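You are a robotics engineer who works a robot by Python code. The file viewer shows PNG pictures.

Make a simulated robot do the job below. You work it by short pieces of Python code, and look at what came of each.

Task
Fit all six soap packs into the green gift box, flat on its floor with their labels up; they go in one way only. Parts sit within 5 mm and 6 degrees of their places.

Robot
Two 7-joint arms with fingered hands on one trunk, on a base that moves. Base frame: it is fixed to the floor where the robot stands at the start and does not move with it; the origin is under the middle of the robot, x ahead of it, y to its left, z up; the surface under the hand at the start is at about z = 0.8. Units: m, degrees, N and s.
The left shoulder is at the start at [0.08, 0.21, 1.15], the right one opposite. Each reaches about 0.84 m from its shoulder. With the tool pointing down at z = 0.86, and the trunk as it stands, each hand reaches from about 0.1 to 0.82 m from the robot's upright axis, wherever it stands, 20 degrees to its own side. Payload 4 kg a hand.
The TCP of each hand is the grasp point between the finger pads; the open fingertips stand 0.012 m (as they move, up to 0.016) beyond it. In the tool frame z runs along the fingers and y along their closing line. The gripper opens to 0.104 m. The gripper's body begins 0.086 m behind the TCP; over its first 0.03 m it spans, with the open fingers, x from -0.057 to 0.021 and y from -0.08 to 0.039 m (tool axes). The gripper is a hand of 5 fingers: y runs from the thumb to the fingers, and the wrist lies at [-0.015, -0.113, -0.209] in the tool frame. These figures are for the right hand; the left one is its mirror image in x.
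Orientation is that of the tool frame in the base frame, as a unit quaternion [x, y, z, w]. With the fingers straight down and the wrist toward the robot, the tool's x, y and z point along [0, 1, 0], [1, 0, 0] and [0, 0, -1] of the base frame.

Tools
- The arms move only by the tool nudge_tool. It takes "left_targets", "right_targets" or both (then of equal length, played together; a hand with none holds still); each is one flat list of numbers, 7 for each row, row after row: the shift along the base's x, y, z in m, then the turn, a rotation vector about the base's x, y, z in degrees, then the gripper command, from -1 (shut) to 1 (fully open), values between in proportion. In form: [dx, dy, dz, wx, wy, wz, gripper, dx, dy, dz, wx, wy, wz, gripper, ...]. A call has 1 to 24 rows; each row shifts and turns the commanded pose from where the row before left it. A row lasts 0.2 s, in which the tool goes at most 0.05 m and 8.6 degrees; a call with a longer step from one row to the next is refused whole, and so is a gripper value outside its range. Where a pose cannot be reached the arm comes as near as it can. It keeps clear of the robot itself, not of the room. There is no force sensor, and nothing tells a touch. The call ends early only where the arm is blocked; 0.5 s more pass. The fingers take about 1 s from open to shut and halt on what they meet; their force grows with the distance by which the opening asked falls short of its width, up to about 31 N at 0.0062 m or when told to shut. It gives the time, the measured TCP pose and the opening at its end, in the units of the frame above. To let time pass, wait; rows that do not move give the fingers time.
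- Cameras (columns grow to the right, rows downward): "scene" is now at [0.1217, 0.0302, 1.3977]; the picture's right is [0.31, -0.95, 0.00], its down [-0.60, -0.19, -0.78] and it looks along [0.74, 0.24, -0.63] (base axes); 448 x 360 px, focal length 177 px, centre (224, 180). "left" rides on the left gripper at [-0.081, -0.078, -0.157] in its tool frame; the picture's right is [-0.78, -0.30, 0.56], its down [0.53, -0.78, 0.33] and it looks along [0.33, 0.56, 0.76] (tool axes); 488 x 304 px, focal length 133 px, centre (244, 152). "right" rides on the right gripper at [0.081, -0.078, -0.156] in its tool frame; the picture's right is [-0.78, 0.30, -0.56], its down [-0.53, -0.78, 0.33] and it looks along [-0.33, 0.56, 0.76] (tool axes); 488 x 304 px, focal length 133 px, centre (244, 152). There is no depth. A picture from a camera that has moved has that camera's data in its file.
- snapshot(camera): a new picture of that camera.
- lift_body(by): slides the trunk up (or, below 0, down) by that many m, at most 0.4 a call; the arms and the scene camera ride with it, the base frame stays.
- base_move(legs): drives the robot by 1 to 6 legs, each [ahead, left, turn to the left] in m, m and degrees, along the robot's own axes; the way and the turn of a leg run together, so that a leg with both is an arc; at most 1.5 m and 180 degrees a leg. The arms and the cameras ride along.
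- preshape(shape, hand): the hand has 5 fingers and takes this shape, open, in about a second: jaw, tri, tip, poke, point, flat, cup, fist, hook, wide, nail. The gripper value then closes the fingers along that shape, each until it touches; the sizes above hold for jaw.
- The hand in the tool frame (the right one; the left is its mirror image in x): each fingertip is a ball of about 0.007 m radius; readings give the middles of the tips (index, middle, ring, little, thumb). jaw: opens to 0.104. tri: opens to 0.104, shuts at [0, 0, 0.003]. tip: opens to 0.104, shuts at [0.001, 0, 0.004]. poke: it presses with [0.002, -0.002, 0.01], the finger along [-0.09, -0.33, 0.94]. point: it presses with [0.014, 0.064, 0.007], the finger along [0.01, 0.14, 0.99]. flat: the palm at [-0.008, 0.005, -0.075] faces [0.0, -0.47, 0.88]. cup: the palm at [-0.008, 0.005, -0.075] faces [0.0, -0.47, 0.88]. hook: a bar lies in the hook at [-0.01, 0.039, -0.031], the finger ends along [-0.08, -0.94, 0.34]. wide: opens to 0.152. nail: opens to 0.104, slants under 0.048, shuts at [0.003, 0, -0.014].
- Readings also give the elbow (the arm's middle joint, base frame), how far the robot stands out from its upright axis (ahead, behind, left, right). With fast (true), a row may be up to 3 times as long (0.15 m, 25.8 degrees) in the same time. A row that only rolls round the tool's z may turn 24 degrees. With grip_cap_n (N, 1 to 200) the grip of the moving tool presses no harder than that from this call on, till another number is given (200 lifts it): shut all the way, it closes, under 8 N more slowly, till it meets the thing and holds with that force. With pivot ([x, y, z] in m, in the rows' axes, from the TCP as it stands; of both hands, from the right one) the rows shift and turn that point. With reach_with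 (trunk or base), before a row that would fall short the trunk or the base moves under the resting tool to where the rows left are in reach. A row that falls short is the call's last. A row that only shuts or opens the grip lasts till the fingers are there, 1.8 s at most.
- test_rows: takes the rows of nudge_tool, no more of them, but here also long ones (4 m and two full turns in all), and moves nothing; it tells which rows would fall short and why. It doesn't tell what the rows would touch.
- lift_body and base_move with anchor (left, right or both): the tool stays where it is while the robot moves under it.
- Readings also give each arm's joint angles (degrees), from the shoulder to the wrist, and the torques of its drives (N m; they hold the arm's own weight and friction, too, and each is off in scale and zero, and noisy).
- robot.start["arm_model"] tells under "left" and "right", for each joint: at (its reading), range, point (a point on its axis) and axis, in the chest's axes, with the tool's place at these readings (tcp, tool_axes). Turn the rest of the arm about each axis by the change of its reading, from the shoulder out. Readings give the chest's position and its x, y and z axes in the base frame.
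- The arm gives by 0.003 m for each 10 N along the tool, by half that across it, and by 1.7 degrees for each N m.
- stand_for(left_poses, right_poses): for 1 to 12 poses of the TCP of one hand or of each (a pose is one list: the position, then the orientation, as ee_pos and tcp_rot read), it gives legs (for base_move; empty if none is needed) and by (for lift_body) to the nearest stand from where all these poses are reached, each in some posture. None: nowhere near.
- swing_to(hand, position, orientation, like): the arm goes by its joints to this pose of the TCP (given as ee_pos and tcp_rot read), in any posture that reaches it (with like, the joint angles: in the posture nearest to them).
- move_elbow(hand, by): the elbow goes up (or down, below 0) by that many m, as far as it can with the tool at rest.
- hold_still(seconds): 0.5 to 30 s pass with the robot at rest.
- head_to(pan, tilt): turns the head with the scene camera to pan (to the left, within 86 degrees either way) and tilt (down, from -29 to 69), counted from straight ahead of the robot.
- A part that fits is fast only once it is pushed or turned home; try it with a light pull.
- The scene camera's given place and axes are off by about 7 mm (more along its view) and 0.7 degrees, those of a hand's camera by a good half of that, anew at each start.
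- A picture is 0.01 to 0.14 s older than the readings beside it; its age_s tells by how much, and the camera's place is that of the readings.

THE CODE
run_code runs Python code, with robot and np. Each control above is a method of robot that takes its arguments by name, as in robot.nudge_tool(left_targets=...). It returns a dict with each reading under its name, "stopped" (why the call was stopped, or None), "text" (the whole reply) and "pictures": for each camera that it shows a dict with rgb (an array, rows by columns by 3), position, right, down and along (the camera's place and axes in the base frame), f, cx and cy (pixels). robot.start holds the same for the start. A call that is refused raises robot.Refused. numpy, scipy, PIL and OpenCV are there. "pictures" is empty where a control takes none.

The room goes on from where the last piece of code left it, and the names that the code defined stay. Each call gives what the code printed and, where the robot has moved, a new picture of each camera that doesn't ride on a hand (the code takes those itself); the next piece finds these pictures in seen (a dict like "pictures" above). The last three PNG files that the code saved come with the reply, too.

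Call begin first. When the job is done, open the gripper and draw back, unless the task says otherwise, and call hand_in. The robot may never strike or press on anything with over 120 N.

Request:
begin()

```text
The code runs in /workdir/runs/start0.
clock: 0.0
left_ee_pos: [0.4562, 0.3818, 1.0523]
left_tcp_rot: [0.707, 0.707, -0.001, 0.001]
left_gripper_width: 0.1036
left_shape: jaw
left_fingertips: [[-0.0056, 0.0583, 0.0035], [0.0111, 0.0589, 0.0035], [0.0284, 0.0606, -0.0007], [0.0427, 0.0575, -0.0187], [-0.0008, -0.059, 0.0021]]
left_joint angles: [56.4, 61.8, -25.2, 103.5, 49.4, -115.4, 3.5]
left_joint torques: [-0.2, 12.03, 3.47, 3.41, 0.17, 0.86, 0.27]
left_elbow: [0.2145, 0.4281, 0.9927]
right_ee_pos: [0.5857, -0.016, 1.0417]
right_tcp_rot: [0.707, 0.707, -0.001, 0.0]
right_gripper_width: 0.1039
right_shape: jaw
right_fingertips: [[0.0063, 0.0579, 0.0032], [-0.011, 0.0591, 0.0036], [-0.0278, 0.0593, 0.0002], [-0.0429, 0.0565, -0.0188], [0.0007, -0.0586, 0.0016]]
right_joint angles: [-28.0, 64.6, 5.5, 78.4, -20.1, -106.8, 11.9]
right_joint torques: [0.96, 13.63, -1.4, 3.63, -0.07, 0.92, -0.03]
right_elbow: [0.3115, -0.085, 1.0052]
trunk travel left (down, up): [-0.525, 0.315]
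robot x, y, heading: [0.0013, -0.0027, -0.1]
stands out: [0.662, 0.27, 0.497, 0.296]
chest position: [0.0036, 0.0014, 1.1494]
chest axes: [[1.0, 0.0, -0.0028], [0.0, 1.0, -0.0014], [0.0028, 0.0014, 1.0]]
head pan, tilt: [17.8, 38.7]
at 0 s; pictures: scene
```

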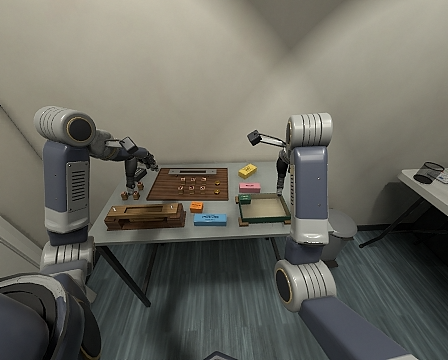

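```python
from PIL import Image
import cv2, os, json
def save(p, name, crop=None, s=3):
    im = p['rgb'] if isinstance(p, dict) else p
    if crop is not None:
        x0,y0,x1,y1=crop
        im=im[y0:y1,x0:x1]
    im=cv2.resize(np.ascontiguousarray(im),None,fx=s,fy=s,interpolation=cv2.INTER_CUBIC)
    Image.fromarray(im).save(name)
print(robot.start.keys())
sp=robot.start['pictures']['scene']
print({k:v for k,v in sp.items() if k!='rgb'})
save(sp,'s0.png',(90,140,320,260),5)
L=robot.snapshot(camera='left'); R=robot.snapshot(camera='right')
print(L['text'])
print(L['pictures'].keys())
save(L['pictures']['left'],'l0.png'); save(R['pictures']['right'],'r0.png')
print(robot.start['arm_model'])
```

```text
dict_keys(['stopped', 'text', 'clock', 'left_ee_pos', 'left_tcp_rot', 'left_gripper_width', 'left_shape', 'left_fingertips', 'left_joint angles', 'left_joint torques', 'left_elbow', 'right_ee_pos', 'right_tcp_rot', 'right_gripper_width', 'right_shape', 'right_fingertips', 'right_joint angles', 'right_joint torques', 'right_elbow', 'trunk travel left (down, up)', 'robot x, y, heading', 'stands out', 'chest position', 'chest axes', 'head pan, tilt', 'pictures', 'arm_model'])
{'position': array([0.1217, 0.0302, 1.3977]), 'right': array([ 3.059e-01, -9.521e-01,  5.000e-04]), 'down': array([-0.5976, -0.1924, -0.7784]), 'along': array([ 0.7412,  0.2378, -0.6278]), 'f': 177.3, 'cx': 224.0, 'cy': 180.0, 'age_s': 0.036}
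taken
dict_keys(['left'])
{'left': {'at': [56.35, 61.82, -25.19, 103.5, 49.44, -115.43, 3.47], 'range': [[-107.0, 107.0], [-66.0, 124.0], [-147.0, 147.0], [2.0, 147.0], [-164.0, 164.0], [-115.0, 115.0], [-172.0, 172.0]], 'point': [[0.0766, 0.2083, 0.0706], [0.0768, 0.2084, 0.0006], [0.1209, 0.2745, -0.0417], [0.212, 0.4263, -0.1563], [0.2437, 0.4061, -0.0658], [0.3372, 0.3947, 0.1152], [0.3795, 0.3948, 0.0594]], 'axis': [[-0.0028, -0.0014, 1.0], [0.8325, -0.5541, 0.0015], [-0.4897, -0.7344, 0.4699], [0.643, -0.6682, -0.3743], [-0.4583, 0.0559, -0.887], [-0.0481, -0.9981, -0.038], [-0.6046, -0.0012, 0.7965]], 'slides': [False, False, False, False, False, False, False], 'tcp': [0.4514, 0.38, -0.0937], 'tool_axes': [[-0.0001, 1.0, 0.0014], [1.0, 0.0001, 0.0035], [0.0035, 0.0014, -1.0]]}, 'right': {'at': [-28.01, 64.6, 5.5, 78.44, -20.15, -106.75, 11.95], 'range': [[-107.0, 107.0], [-66.0, 124.0], [-147.0, 147.0], [2.0, 147.0], [-164.0, 164.0], [-115.0, 115.0], [-172.0, 172.0]], 'point': [[0.0766, -0.2117, 0.07], [0.0768, -0.2116, 0.0], [0.1487, -0.1734, -0.0383], [0.308, -0.0865, -0.1459], [0.3489, -0.0754, -0.0574], [0.4654, -0.0351, 0.1051], [0.5078, -0.0351, 0.0494]], 'axis': [[0.0028, 0.0014, -1.0], [0.4697, -0.8828, 0.0], [0.7986, 0.4249, -0.4262], [0.4314, -0.898, -0.0867], [0.5711, 0.1974, 0.7968], [0.1645, -0.9785, 0.1246], [0.6055, 0.0005, -0.7959]], 'slides': [False, False, False, False, False, False, False], 'tcp': [0.5798, -0.02, -0.1036], 'tool_axes': [[0.0003, 1.0, 0.0008], [1.0, -0.0003, 0.0046], [0.0046, 0.0008, -1.0]]}}
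at 0 s; pictures: s0.png, l0.png, r0.png
```

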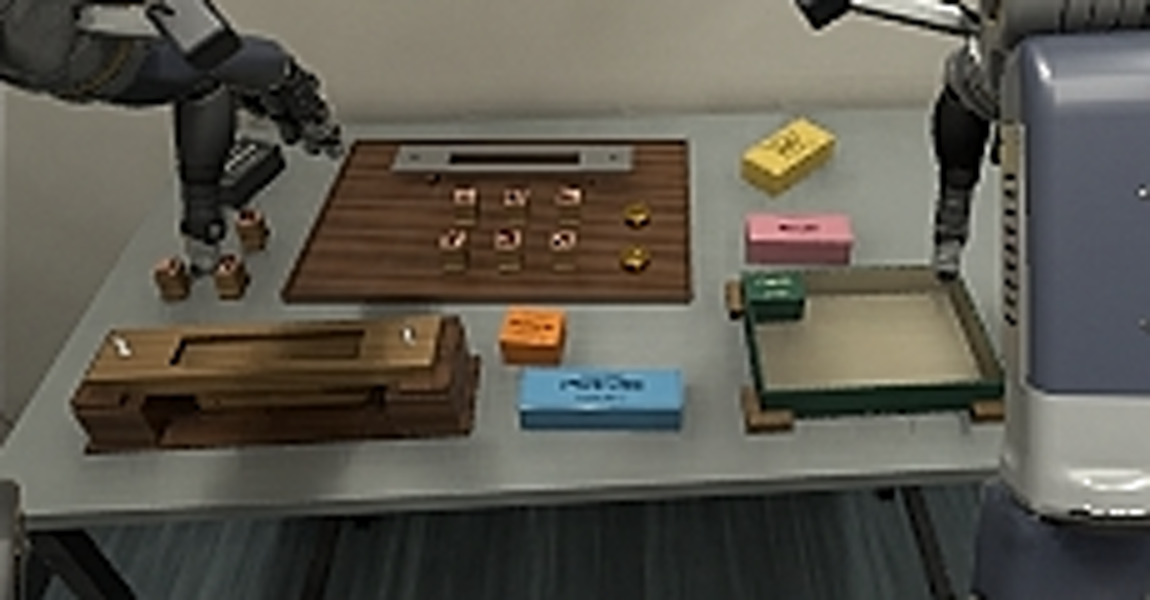

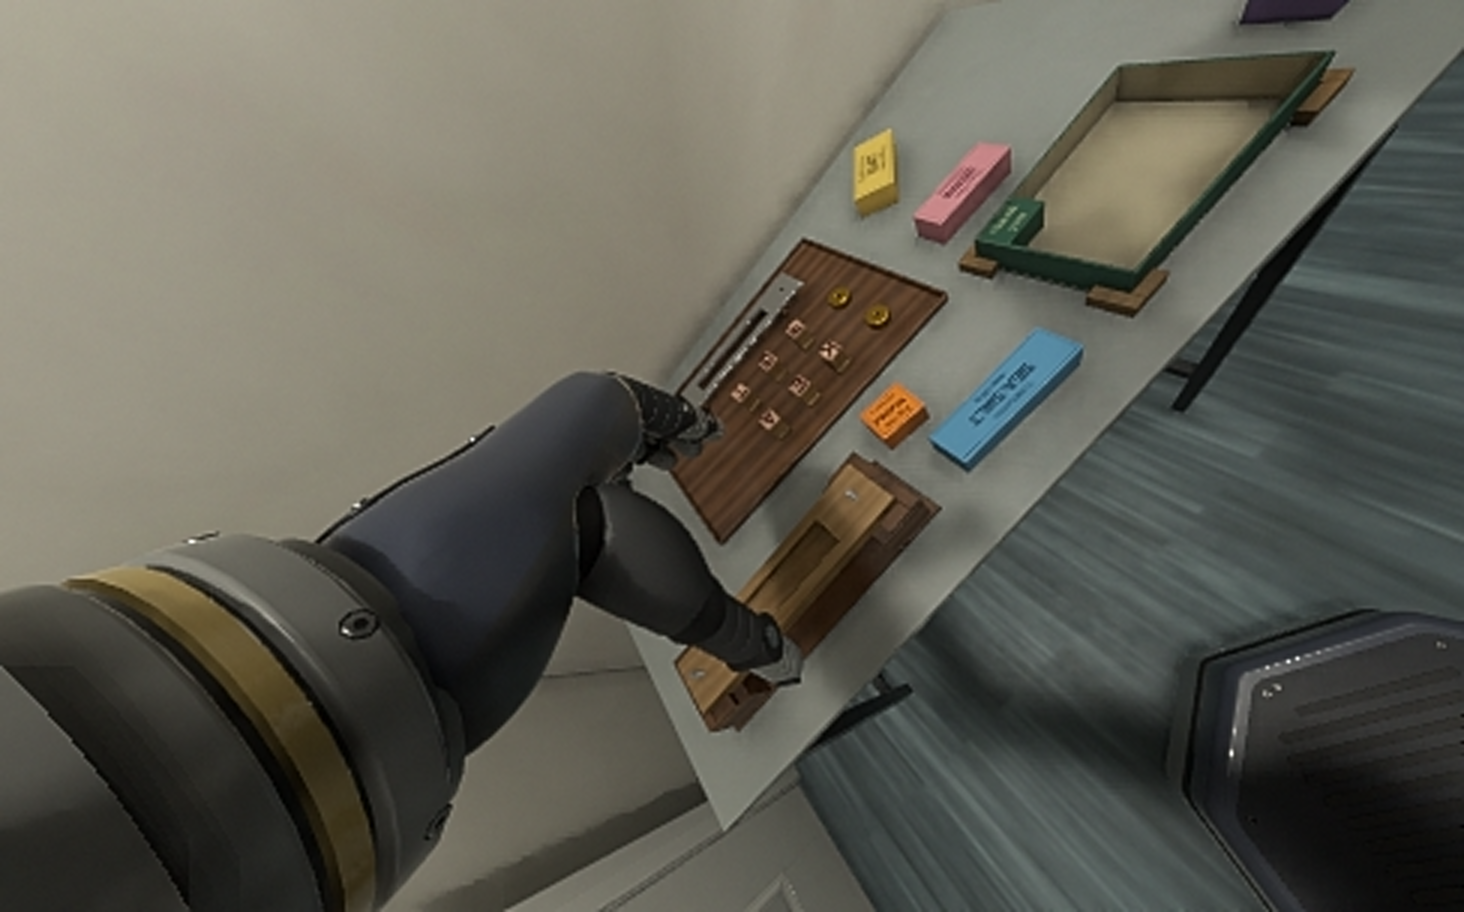

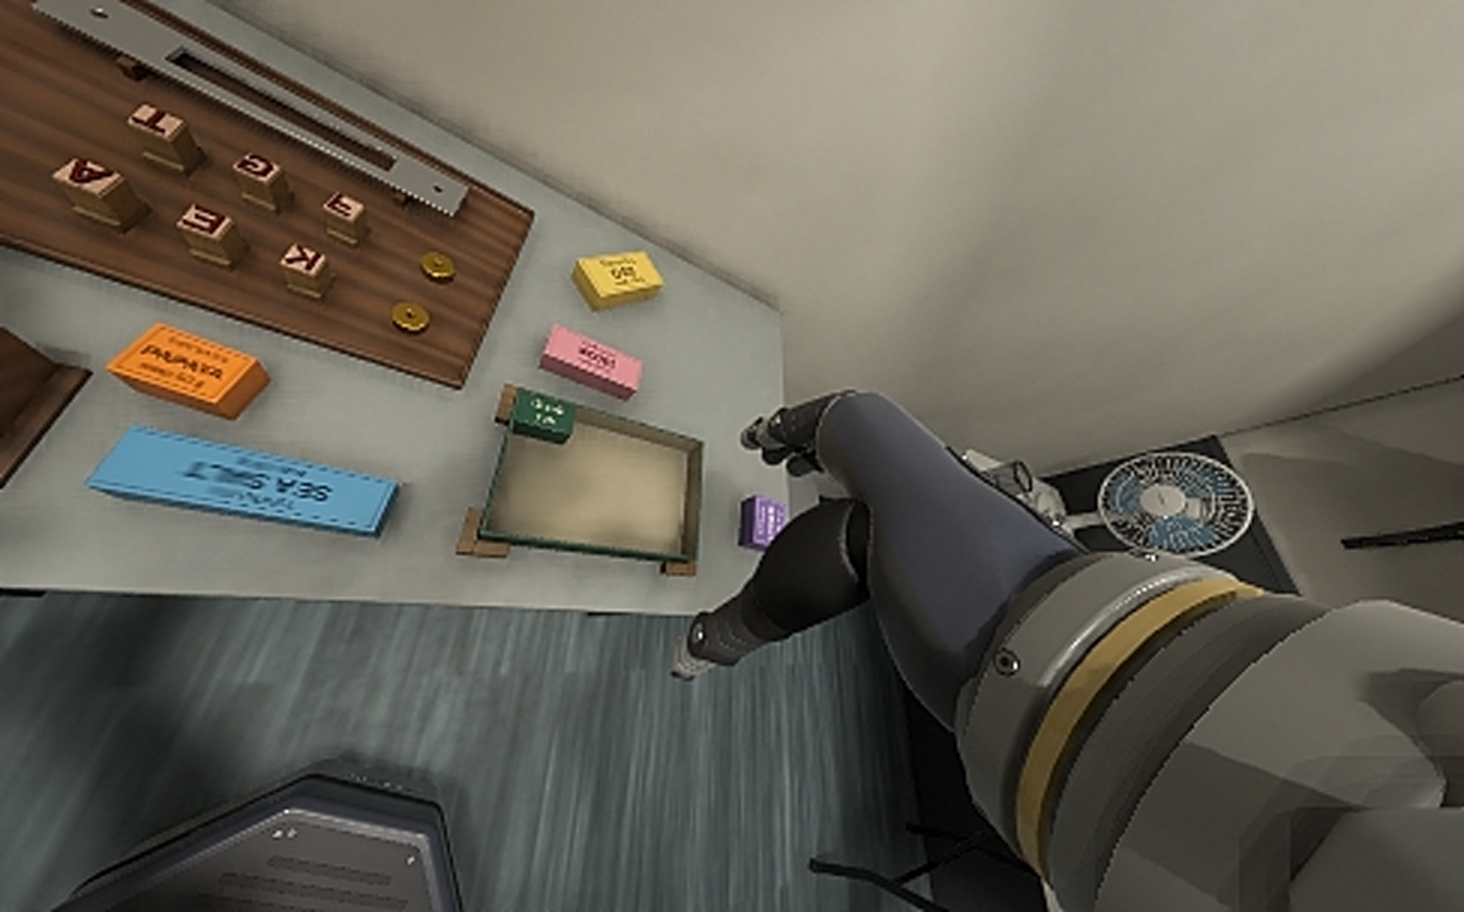

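```python
from scipy.spatial.transform import Rotation as Rot
def ray(p,u,v):
    d=p['along']+p['right']*(u-p['cx'])/p['f']+p['down']*(v-p['cy'])/p['f']
    return np.array(p['position']),d/np.linalg.norm(d)
def bp(p,u,v,z):
    o,d=ray(p,u,v); return o+d*(z-o[2])/d[2]
def proj(p,X):
    X=np.asarray(X,float)-p['position']
    w=X@p['along']
    return np.stack([p['cx']+p['f']*(X@p['right'])/w,p['cy']+p['f']*(X@p['down'])/w],-1)
def tri(obs):
    A=np.zeros((3,3));b=np.zeros(3)
    for p,u,v in obs:
        o,d=ray(p,u,v);M=np.eye(3)-np.outer(d,d);A+=M;b+=M@o
    X=np.linalg.solve(A,b)
    return X,[np.round(proj(p,X)-[u,v],1) for p,u,v in obs]
def ortho(p,z,xr,yr,res=0.001,grid=0.05,off=0.5):
    # image up = +x, right = -y
    xs=np.arange(xr[1],xr[0],-res); ys=np.arange(yr[1],yr[0],-res)
    X,Y=np.meshgrid(xs,ys,indexing='ij')
    P=np.stack([X,Y,np.full_like(X,z)],-1)
    uv=proj(p,P).astype(np.float32)-off
    w=(P-p['position'])@p['along']
    uv[w<=0.01]=-100
    im=cv2.remap(np.ascontiguousarray(p['rgb']),uv[...,0],uv[...,1],cv2.INTER_CUBIC)
    if grid:
        ov=im.copy()
        for x in np.arange(np.ceil(xr[0]/grid)*grid,xr[1],grid):
            r=int(round((xr[1]-x)/res)); cv2.line(ov,(0,r),(im.shape[1],r),(255,255,255),1)
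        for y in np.arange(np.ceil(yr[0]/grid)*grid,yr[1],grid):
            c=int(round((yr[1]-y)/res)); cv2.line(ov,(c,0),(c,im.shape[0]),(255,255,255),1)
        im=cv2.addWeighted(im,0.75,ov,0.25,0)
        for x in np.arange(np.ceil(xr[0]/grid)*grid,xr[1],grid):
            r=int(round((xr[1]-x)/res)); cv2.putText(im,'%.2f'%x,(2,r-2),0,0.4,(255,255,0),1)
        for y in np.arange(np.ceil(yr[0]/grid)*grid,yr[1],grid):
            c=int(round((yr[1]-y)/res)); cv2.putText(im,'%.2f'%y,(c+2,12),0,0.4,(255,255,0),1)
    return im
l0=L['pictures']['left']; r0=R['pictures']['right']; s0=sp
for n,p in (('l',l0),('r',r0)): print({k:v for k,v in p.items() if k!='rgb'})
# tray corner near right (bottom on table)
print(tri([(l0,946/3,297/3),(r0,461/3,385/3),(s0,90+692/5,140+299/5)]))
print(tri([(l0,1133/3,316/3),(r0,457/3,553/3),(s0,90+750/5,140+432/5)]))
print(tri([(l0,968/3,462/3),(r0,87/3,485/3),(s0,90+520/5,140+402/5)]))
for n,p in (('l',l0),('r',r0),('s',s0)):
    Image.fromarray(ortho(p,0.8,(0.3,0.95),(-0.45,0.6))).save('o%s.png'%n)
```

```text
{'position': array([0.3803, 0.3041, 1.2093]), 'right': array([-0.2976, -0.7765, -0.5555]), 'down': array([-0.7774,  0.5348, -0.3311]), 'along': array([ 0.5542,  0.3333, -0.7627]), 'f': 133.4, 'cx': 244.0, 'cy': 152.0, 'age_s': 0.031}
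{'position': array([0.5089, 0.0648, 1.1992]), 'right': array([ 0.2966, -0.7757,  0.557 ]), 'down': array([-0.7784, -0.5343, -0.3295]), 'along': array([ 0.5533, -0.3358, -0.7624]), 'f': 133.4, 'cx': 244.0, 'cy': 152.0, 'age_s': 0.039}
(array([0.68565321, 0.1779937 , 0.8069608 ]), [array([-0.5,  0.3]), array([-4. , -1.9]), array([2.4, 0.5])])
(array([0.55793975, 0.0939052 , 0.80706053]), [array([-0.8, -0. ]), array([-3.8, -0.5]), array([2.1, 0.3])])
(array([0.50995774, 0.26721009, 0.82943576]), [array([-1.9,  0. ]), array([-10.5,  -1.7]), array([2.9, 1.3])])
at 0 s; pictures: ol.png, or.png, os.png
```

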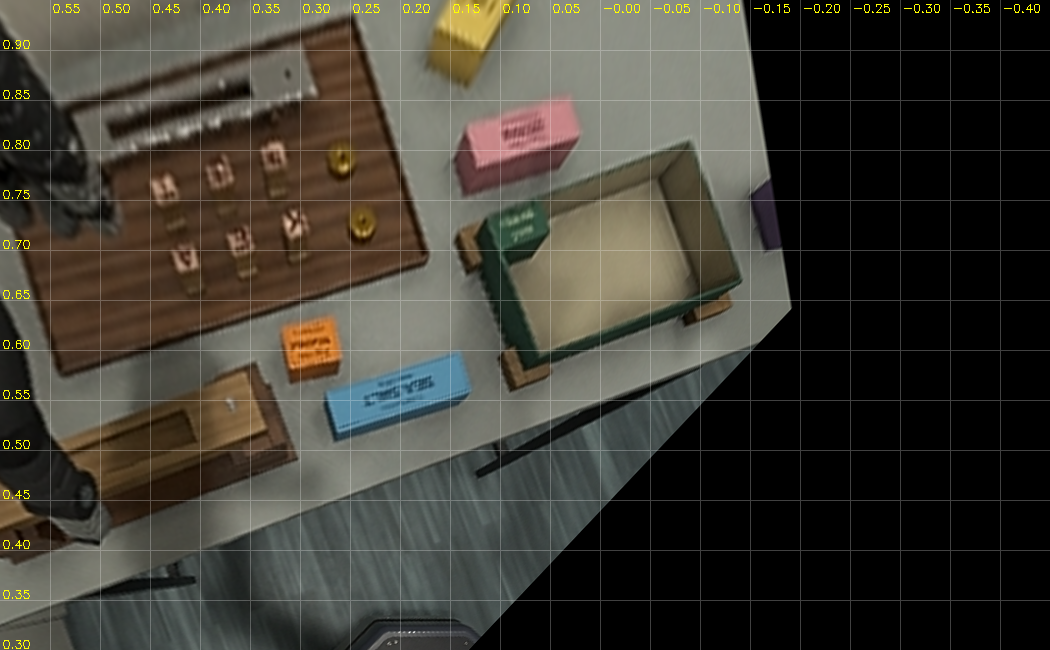

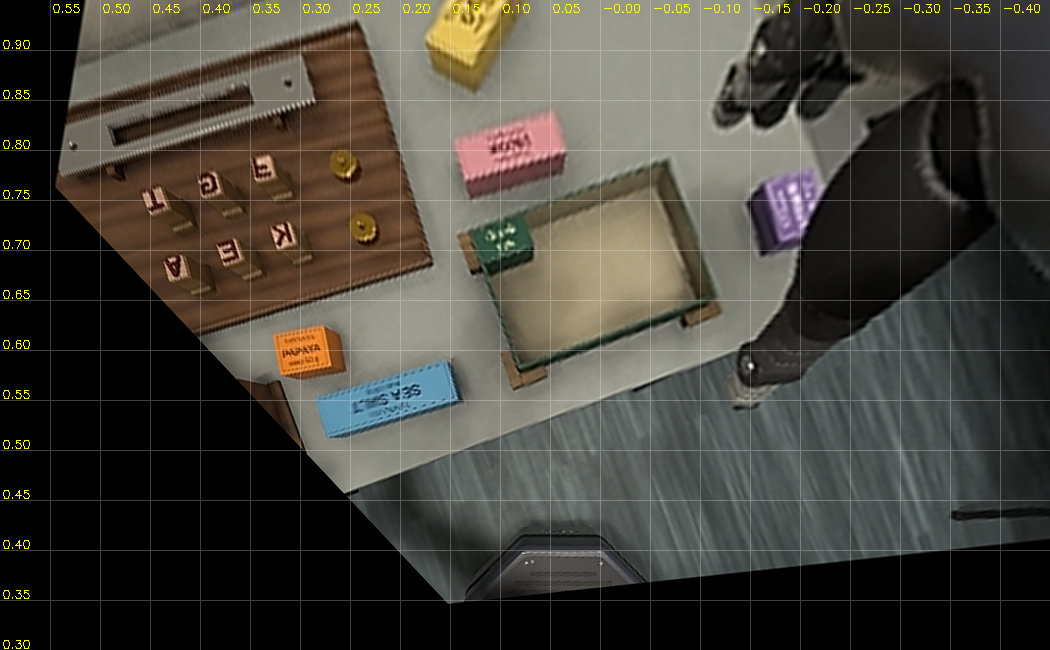

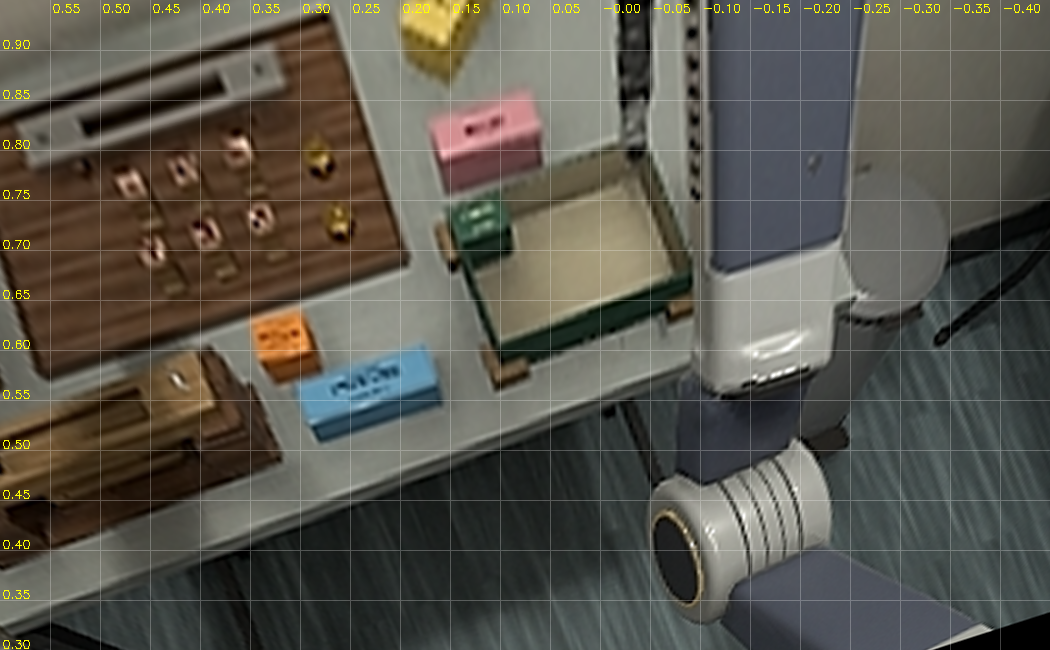

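```python
state={}
def upd(r):
    for k,v in r.items():
        if k not in('text','pictures'): state[k]=v
    if r.get('stopped'): print('STOPPED:',r['stopped'])
    return r
upd(robot.start)
grip={'left':1.0,'right':1.0}
def pose(h): return np.array(state[h+'_ee_pos']),Rot.from_quat(state[h+'_tcp_rot'])
def rows_to(h,pos=None,rot=None,g=None,step=0.04,astep=7,frm=None,nmin=1):
    p0,r0_=frm if frm is not None else pose(h)
    pos=p0 if pos is None else np.array(pos,float); rot=r0_ if rot is None else rot
    d=pos-p0; w=np.degrees((rot*r0_.inv()).as_rotvec())
    n=int(max(nmin,np.ceil(np.linalg.norm(d)/step),np.ceil(np.linalg.norm(w)/astep)))
    gg=grip[h] if g is None else g
    return [list(d/n)+list(w/n)+[gg] for i in range(n)]
def play(h,rows,**kw):
    r=None
    for i in range(0,len(rows),24):
        fl=[float(x) for row in rows[i:i+24] for x in row]
        r=upd(robot.nudge_tool(**{h+'_targets':fl},**kw))
        grip[h]=rows[min(i+23,len(rows)-1)][6]
        if r.get('stopped'): break
    return r
def test(h,rows):
    fl=[float(x) for row in rows for x in row]
    return robot.test_rows(**{h+'_targets':fl})
def snap(c):
    r=robot.snapshot(camera=c); p=r['pictures'][c]; p=dict(p)
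    p['cam']=c
    if c!='scene':
        p['tcp']=np.array(state[c+'_ee_pos']); p['q']=np.array(state[c+'_tcp_rot'])
    p['base']=state['robot x, y, heading']
    return p
rows=rows_to('right',[0.55,-0.28,1.05])
print(test('right',rows)['text'])
r=play('right',rows); print(r['text'])
r1=snap('right'); save(r1,'r1.png')
s1=snap('scene'); save(s1,'s1.png',(90,120,400,280),4)
```

```text
every row is in reach
right fingertips at the last pose, as now bent (base frame): [[0.607, -0.276, 1.049], [0.608, -0.293, 1.048], [0.608, -0.31, 1.052], [0.606, -0.325, 1.071], [0.49, -0.282, 1.05]]
clock: 2.6
left_ee_pos: [0.4561, 0.3816, 1.0523]
left_tcp_rot: [0.707, 0.707, -0.002, 0.0]
left_gripper_width: 0.1036
left_shape: jaw
left_fingertips: [[-0.0056, 0.0583, 0.0035], [0.0111, 0.0589, 0.0035], [0.0284, 0.0606, -0.0007], [0.0427, 0.0575, -0.0187], [-0.0008, -0.059, 0.0021]]
left_joint angles: [56.4, 61.8, -25.1, 103.4, 49.5, -115.5, 3.4]
left_joint torques: [-0.2, 11.86, 3.56, 3.37, 0.17, 0.84, 0.21]
left_elbow: [0.2145, 0.4281, 0.9927]
right_ee_pos: [0.5501, -0.2831, 1.0504]
right_tcp_rot: [0.707, 0.707, -0.001, 0.0]
right_gripper_width: 0.1039
right_shape: jaw
right_fingertips: [[0.0063, 0.0579, 0.0032], [-0.011, 0.0591, 0.0036], [-0.0278, 0.0593, 0.0002], [-0.0429, 0.0565, -0.0188], [0.0007, -0.0586, 0.0016]]
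right_joint angles: [-7.5, 65.1, 28.7, 93.7, -19.3, -115.6, -28.9]
right_joint torques: [0.91, 12.45, -3.19, 2.52, 0.44, 0.76, 0.0]
right_elbow: [0.3423, -0.1667, 1.0068]
right joints allow a turn about the tool's z of: [130.0, -100.0]
trunk travel left (down, up): [-0.525, 0.315]
robot x, y, heading: [0.0013, -0.0027, -0.1]
stands out: [0.627, 0.27, 0.496, 0.345]
chest position: [0.003, 0.0016, 1.1508]
chest axes: [[1.0, 0.0, -0.0028], [0.0, 1.0, -0.0009], [0.0028, 0.0009, 1.0]]
head pan, tilt: [17.8, 38.7]
at 3 s; pictures: scene, r1.png, s1.png
```

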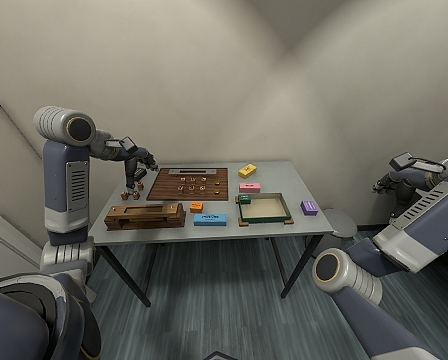

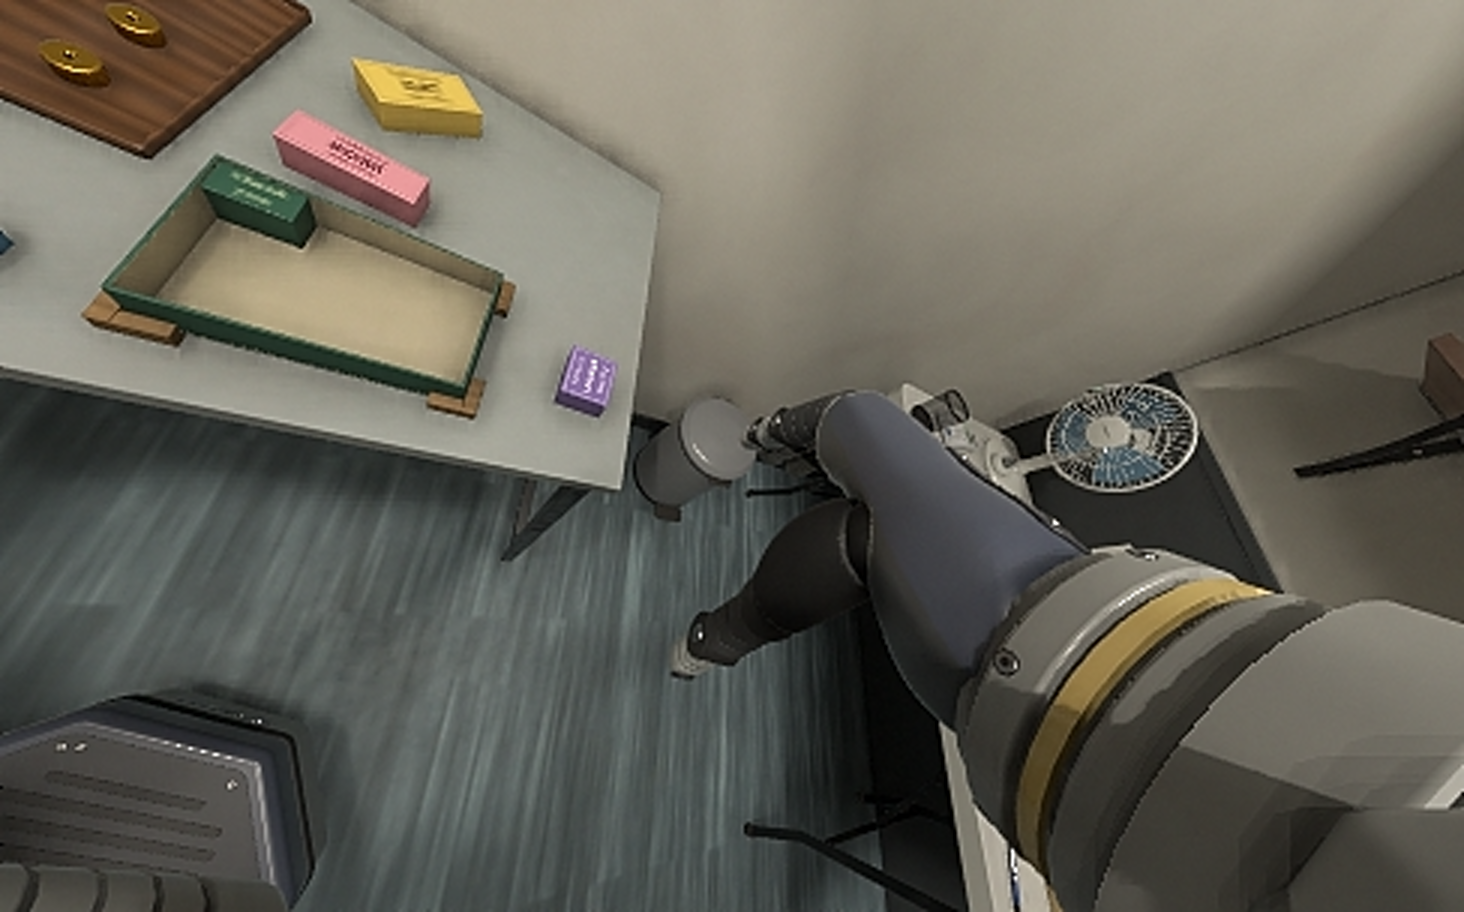

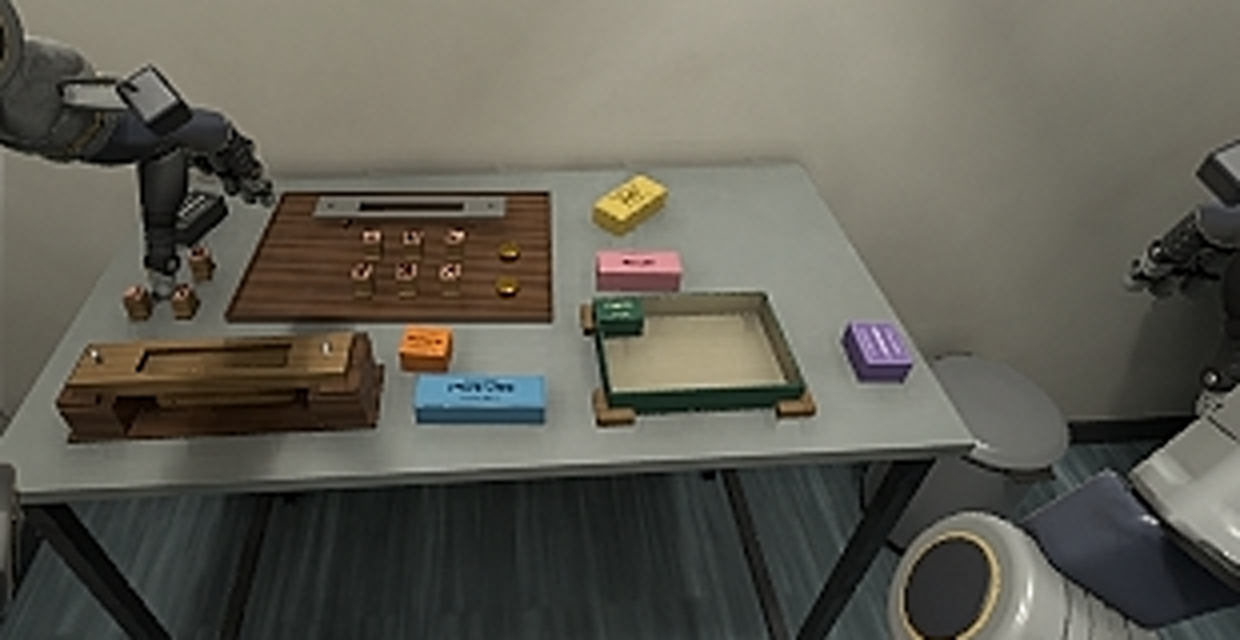

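```python
rows=rows_to('left',[0.42,0.62,1.06])
print(test('left',rows)['text'])
r=play('left',rows)
l1=snap('left'); save(l1,'l1.png')
s2=snap('scene'); save(s2,'s2.png',(80,140,340,260),5)
```

```text
every row is in reach
left fingertips at the last pose, as now bent (base frame): [[0.478, 0.615, 1.058], [0.479, 0.632, 1.057], [0.48, 0.649, 1.061], [0.477, 0.664, 1.08], [0.361, 0.621, 1.059]]
at 5 s; pictures: scene, l1.png, s2.png
```

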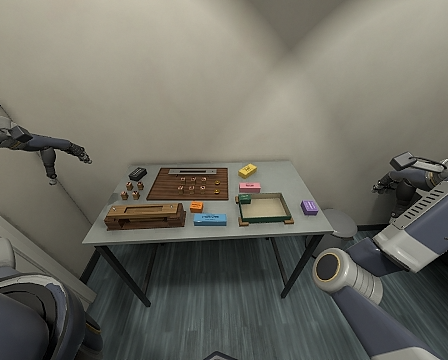

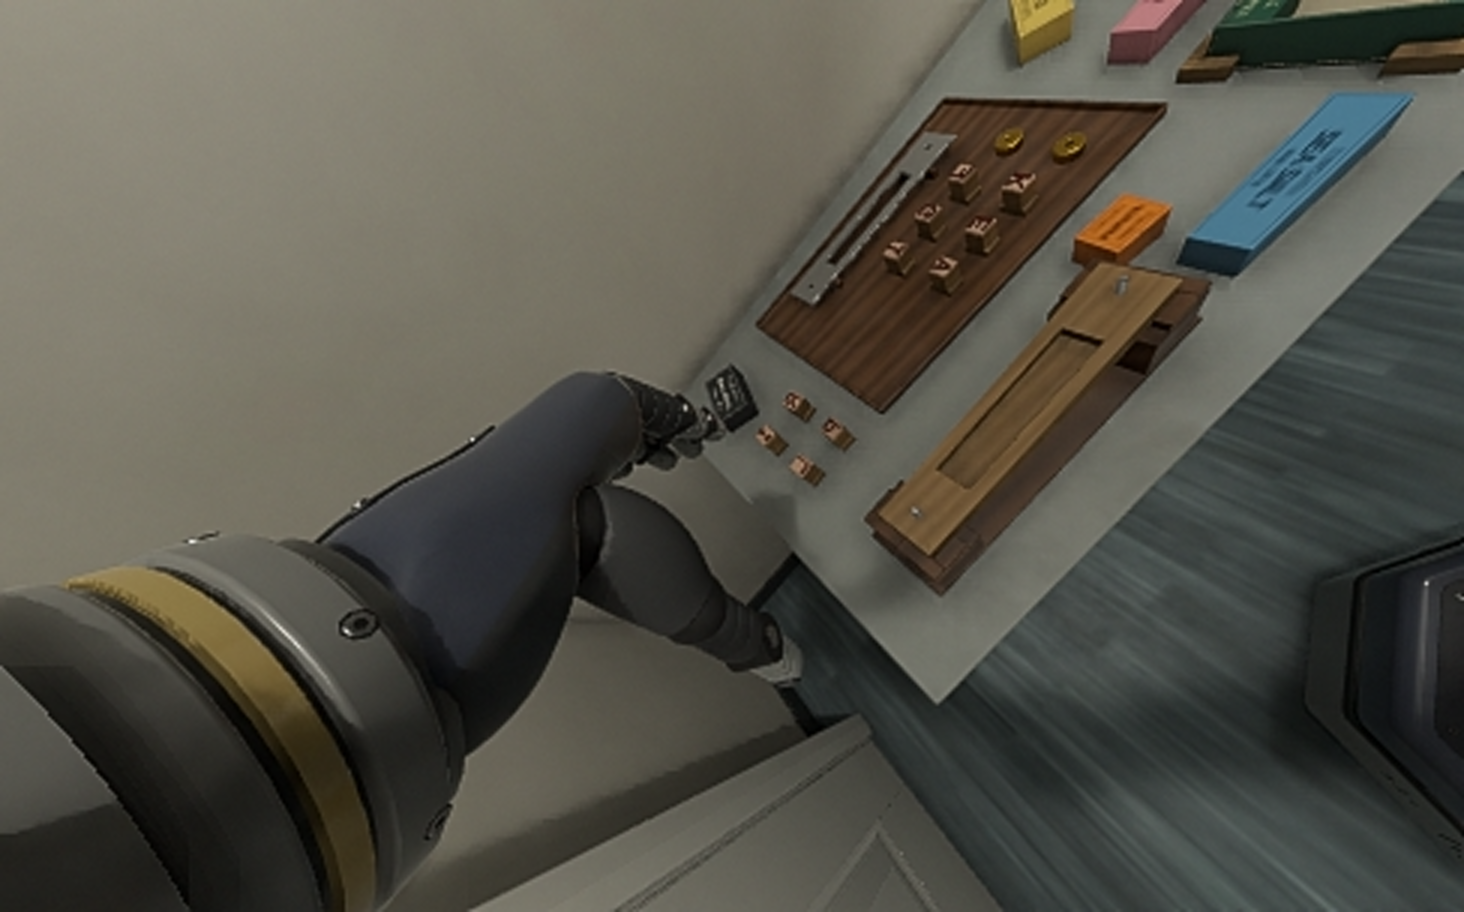

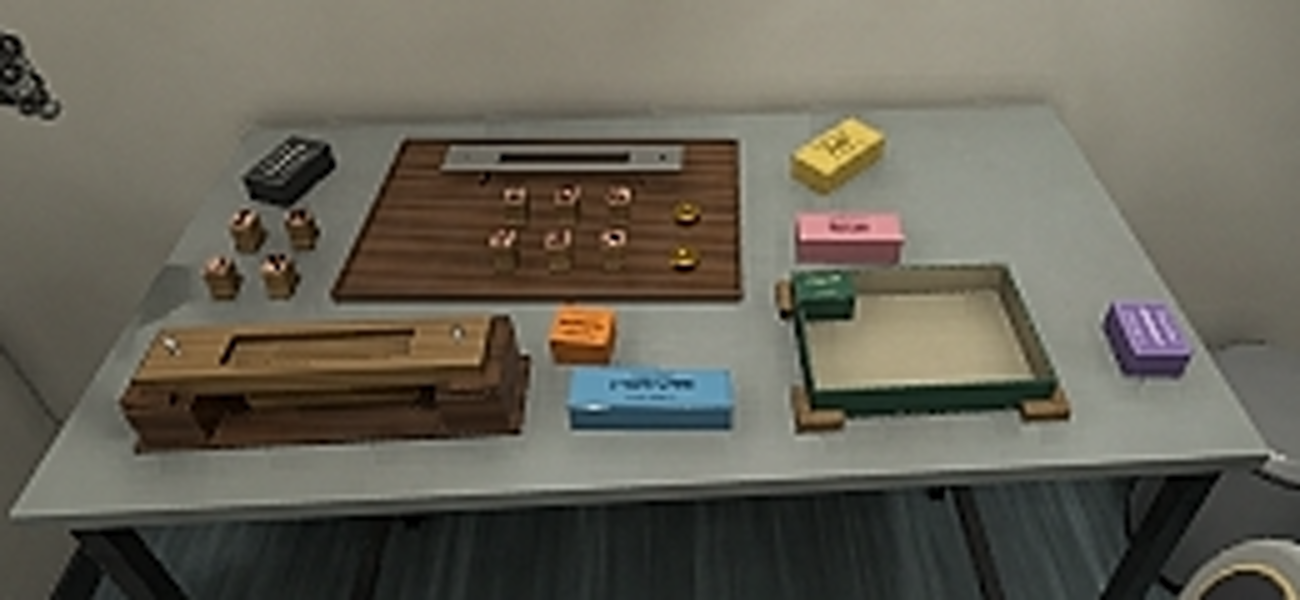

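```python
Image.fromarray(ortho(s2,0.8,(0.1,1.25),(-0.45,0.95),res=0.0012,grid=0.1)).save('os.png')
Image.fromarray(ortho(l1,0.8,(0.1,1.25),(-0.45,0.95),res=0.0012,grid=0.1)).save('ol.png')
Image.fromarray(ortho(r1,0.8,(0.1,1.25),(-0.45,0.95),res=0.0012,grid=0.1)).save('or.png')
print(state['stands out'])
print(bp(r0,305/3,785/3,0.25),bp(r0,440/3,802/3,0.25),bp(r1,140/3,695/3,0.25))
```

```text
[0.626, 0.27, 0.686, 0.344]
[0.27382685 0.09547841 0.25      ] [ 0.28944623 -0.08653097  0.25      ] [0.28484193 0.06180846 0.25      ]
at 5 s; pictures: os.png, ol.png, or.png
```

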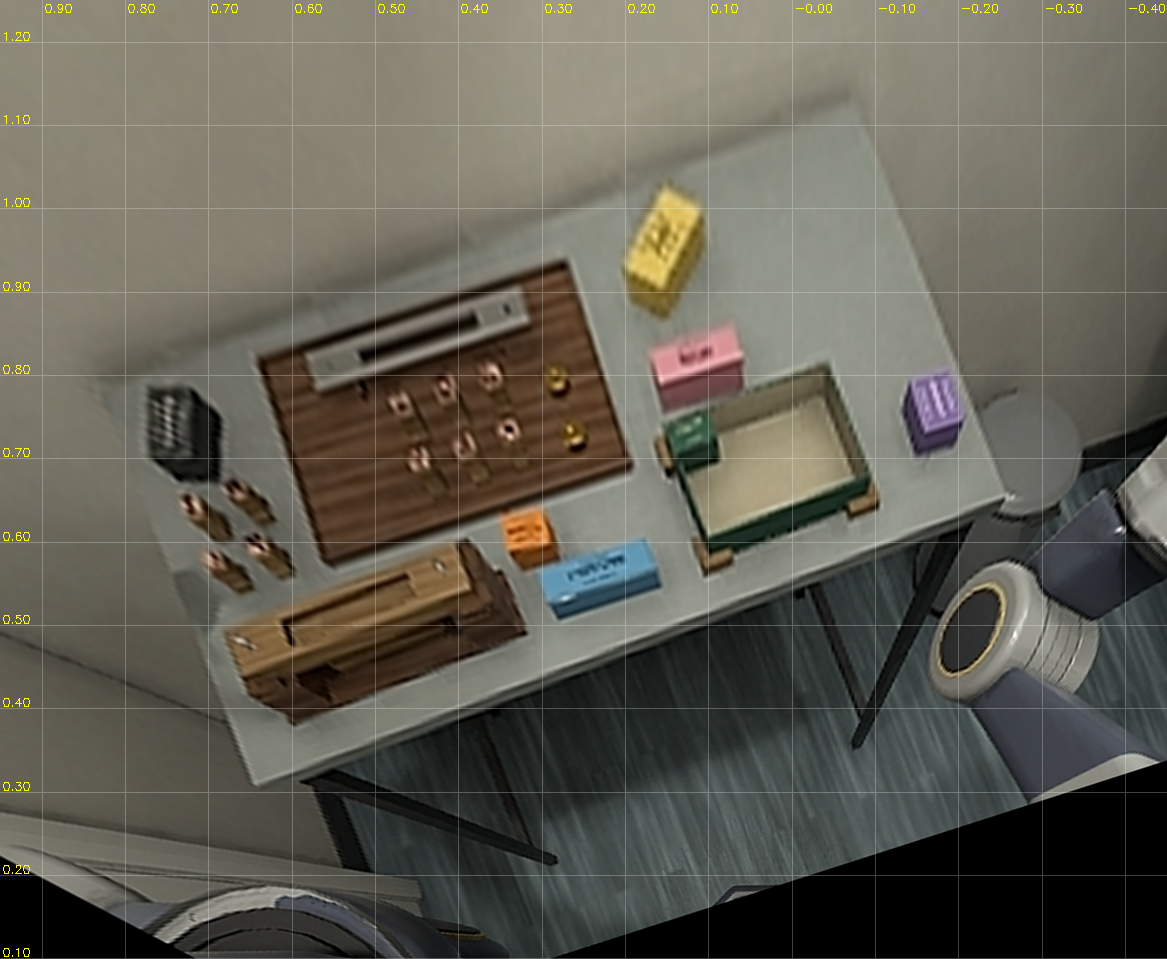

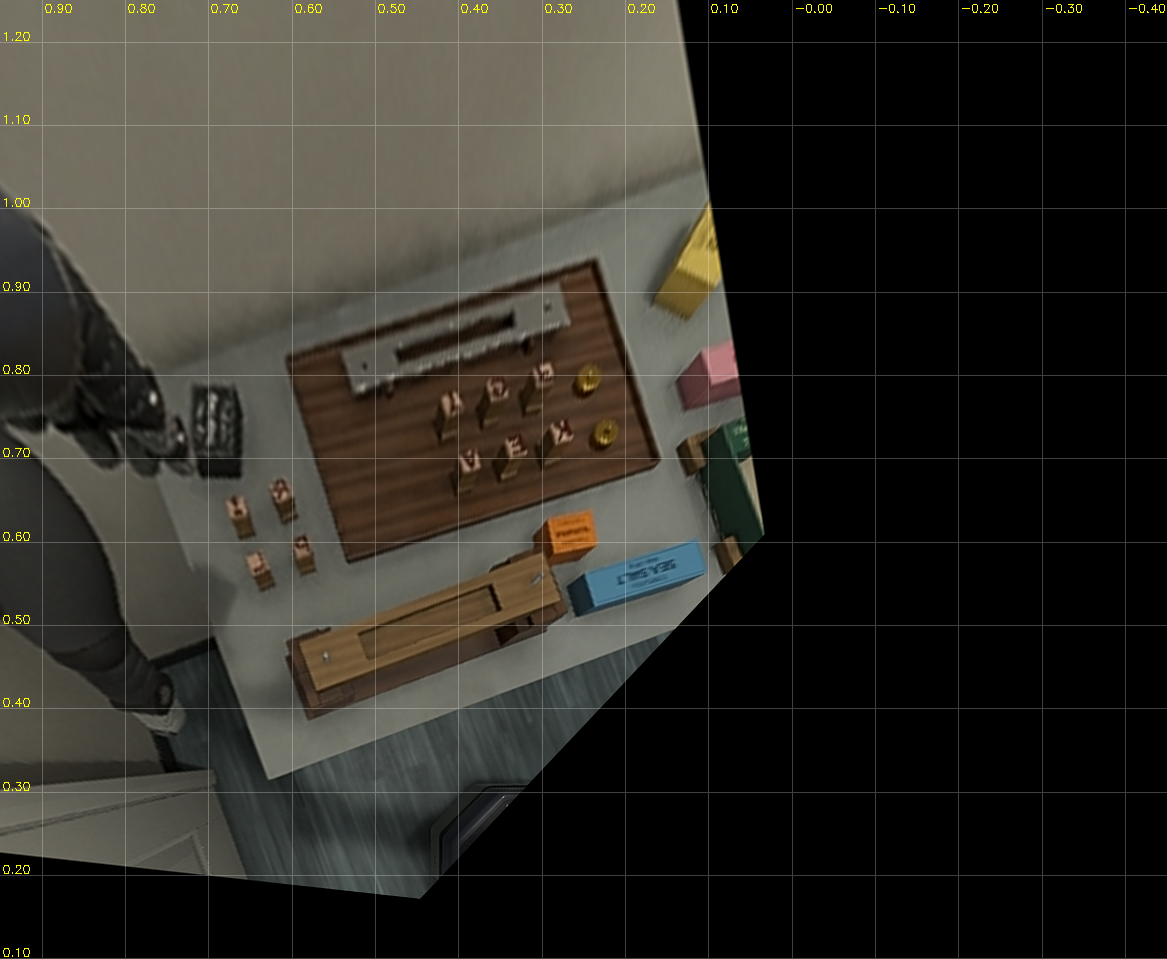

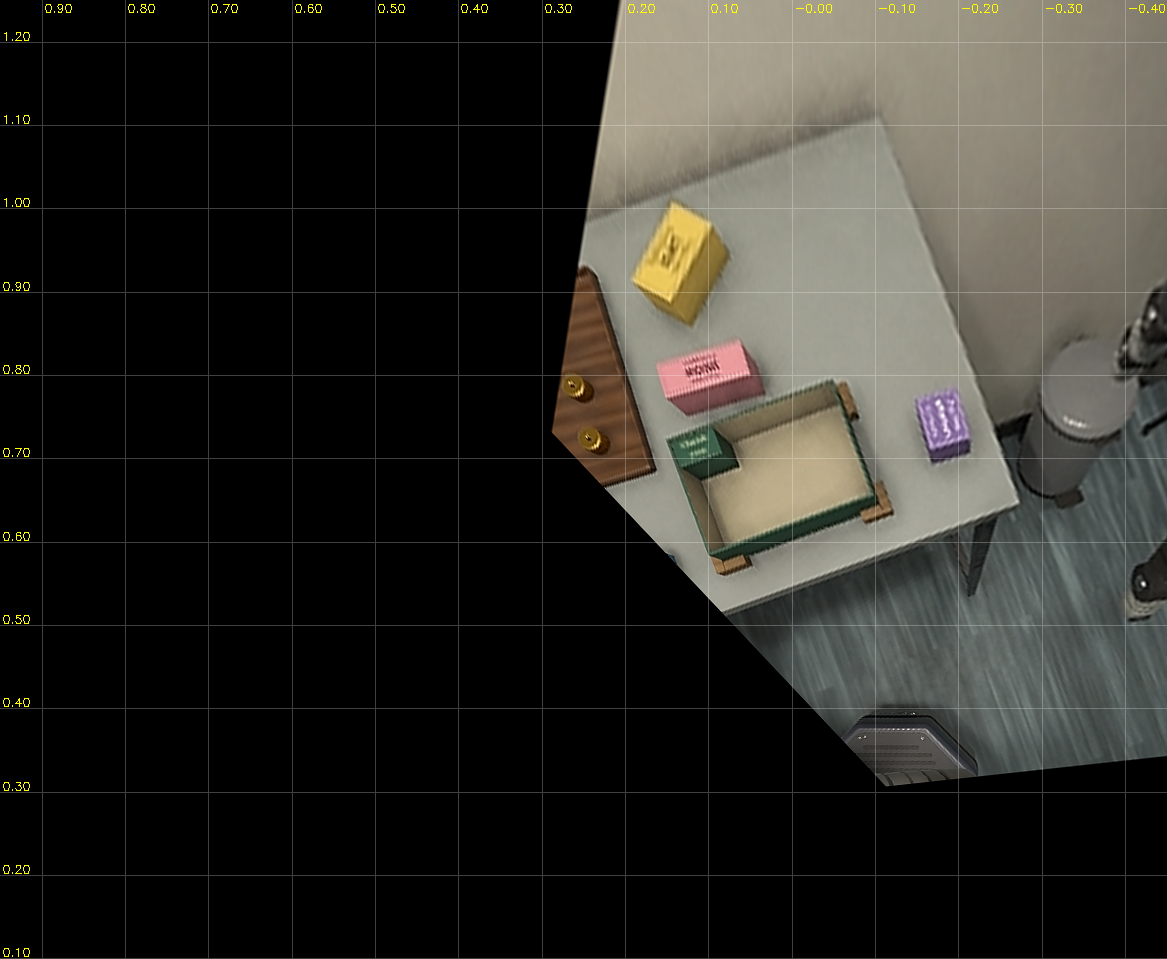

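```python
r=play('left',rows_to('left',[0.42,0.33,1.07]))
r=play('right',rows_to('right',[0.45,-0.28,1.07]))
r=upd(robot.base_move(legs=[[0,0,20.3],[0.15,-0.03,0]]))
print(r['text'])
```

```text
clock: 12.1
left_ee_pos: [0.4329, 0.4787, 1.069]
left_tcp_rot: [0.571, 0.821, -0.003, -0.001]
left_gripper_width: 0.1036
left_shape: jaw
left_fingertips: [[-0.0056, 0.0583, 0.0035], [0.0111, 0.0589, 0.0035], [0.0284, 0.0606, -0.0007], [0.0427, 0.0575, -0.0187], [-0.0008, -0.059, 0.0021]]
left_joint angles: [77.0, 81.5, -50.3, 114.6, 77.7, -98.2, 28.7]
left_joint torques: [0.02, 10.26, 5.12, 1.09, -0.12, 0.69, 0.22]
left_elbow: [0.1, 0.5428, 1.0959]
right_ee_pos: [0.6717, -0.0814, 1.0728]
right_tcp_rot: [0.57, 0.821, -0.002, 0.001]
right_gripper_width: 0.1037
right_shape: jaw
right_fingertips: [[0.0063, 0.0579, 0.0032], [-0.011, 0.0591, 0.0036], [-0.0278, 0.0593, 0.0002], [-0.0429, 0.0565, -0.0188], [0.0007, -0.0586, 0.0016]]
right_joint angles: [-29.3, 84.3, 52.9, 113.2, -58.7, -115.6, -63.2]
right_joint torques: [0.73, 10.35, -4.87, -0.06, 0.82, 0.4, 0.0]
right_elbow: [0.4824, 0.0906, 1.1047]
trunk travel left (down, up): [-0.524, 0.316]
robot x, y, heading: [0.1529, 0.026, 20.3]
stands out: [0.523, 0.27, 0.573, 0.342]
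chest position: [0.1561, 0.0271, 1.1486]
chest axes: [[0.9373, 0.3485, -0.0022], [-0.3485, 0.9373, -0.001], [0.0017, 0.0017, 1.0]]
head pan, tilt: [17.8, 38.7]
at 12 s; pictures: scene
```

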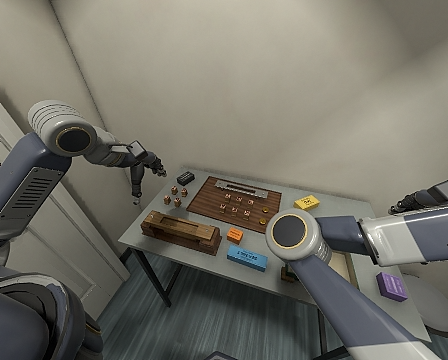

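```python
TH=np.radians(20.3); RT=Rot.from_euler('z',TH)
R0=Rot.from_quat([np.sqrt(.5),np.sqrt(.5),0,0])
def W(a,b,z): return RT.apply([a,b,z])
def T(p): return RT.inv().apply(np.array(p,float))
def down(psi=0,pitch=0,roll=0):
    # psi: yaw about vertical rel. table frame; pitch about tool x, roll about tool y
    return Rot.from_euler('z',TH+np.radians(psi))*R0*Rot.from_euler('x',pitch,degrees=True)*Rot.from_euler('y',roll,degrees=True)
def where(h):
    p,r=pose(h); y=RT.inv().apply(r.apply([0,1,0])); z=RT.inv().apply(r.apply([0,0,1]))
    print(h,'T',np.round(T(p),4),'psi %.1f'%np.degrees(np.arctan2(y[1],y[0])),'z',np.round(z,3),'w',state[h+'_gripper_width'],'J',state[h+'_joint angles'],'elbow',np.round(T(state[h+'_elbow']),3))
def go(h,a,b,z,psi=0,pitch=0,roll=0,g=None,step=0.04,astep=7,chk=True,**kw):
    rows=rows_to(h,W(a,b,z),down(psi,pitch,roll),g=g,step=step,astep=astep)
    if chk:
        one=[list(np.sum(np.array(rows)[:,:6],0))+[rows[0][6]]]
        t=test(h,rows if len(rows)<=24 else one)['text']
        if not t.startswith('every row is in reach'):
            print('NOT MOVED:',t); return None
    r=play(h,rows,**kw); return r
upd(robot.lift_body(by=0.08)); where('right'); where('left')
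upd(robot.head_to(pan=-10,tilt=52))
views=[]
r=go('right',0.66,-0.30,0.92,0); where('right')
views.append(snap('right')); save(views[-1],'v0.png')
```

```text
right T [ 0.6009 -0.3083  1.149 ] psi 0.2 z [-0.002 -0.004 -1.   ] w 0.1037 J [-29.4, 84.3, 52.9, 113.3, -58.8, -115.5, -63.3] elbow [ 0.484 -0.081  1.185]
left T [0.5709 0.2986 1.1487] psi 0.1 z [-0.006 -0.002 -1.   ] w 0.1036 J [77.0, 81.6, -50.4, 114.5, 77.8, -98.0, 28.7] elbow [0.281 0.473 1.172]
right T [ 0.6604 -0.3033  0.919 ] psi 0.2 z [-0.003 -0.002 -1.   ] w 0.1037 J [-41.6, 64.7, 93.0, 104.7, -31.4, -77.1, -65.7] elbow [ 0.422 -0.045  1.103]
at 17 s; pictures: scene, v0.png
```

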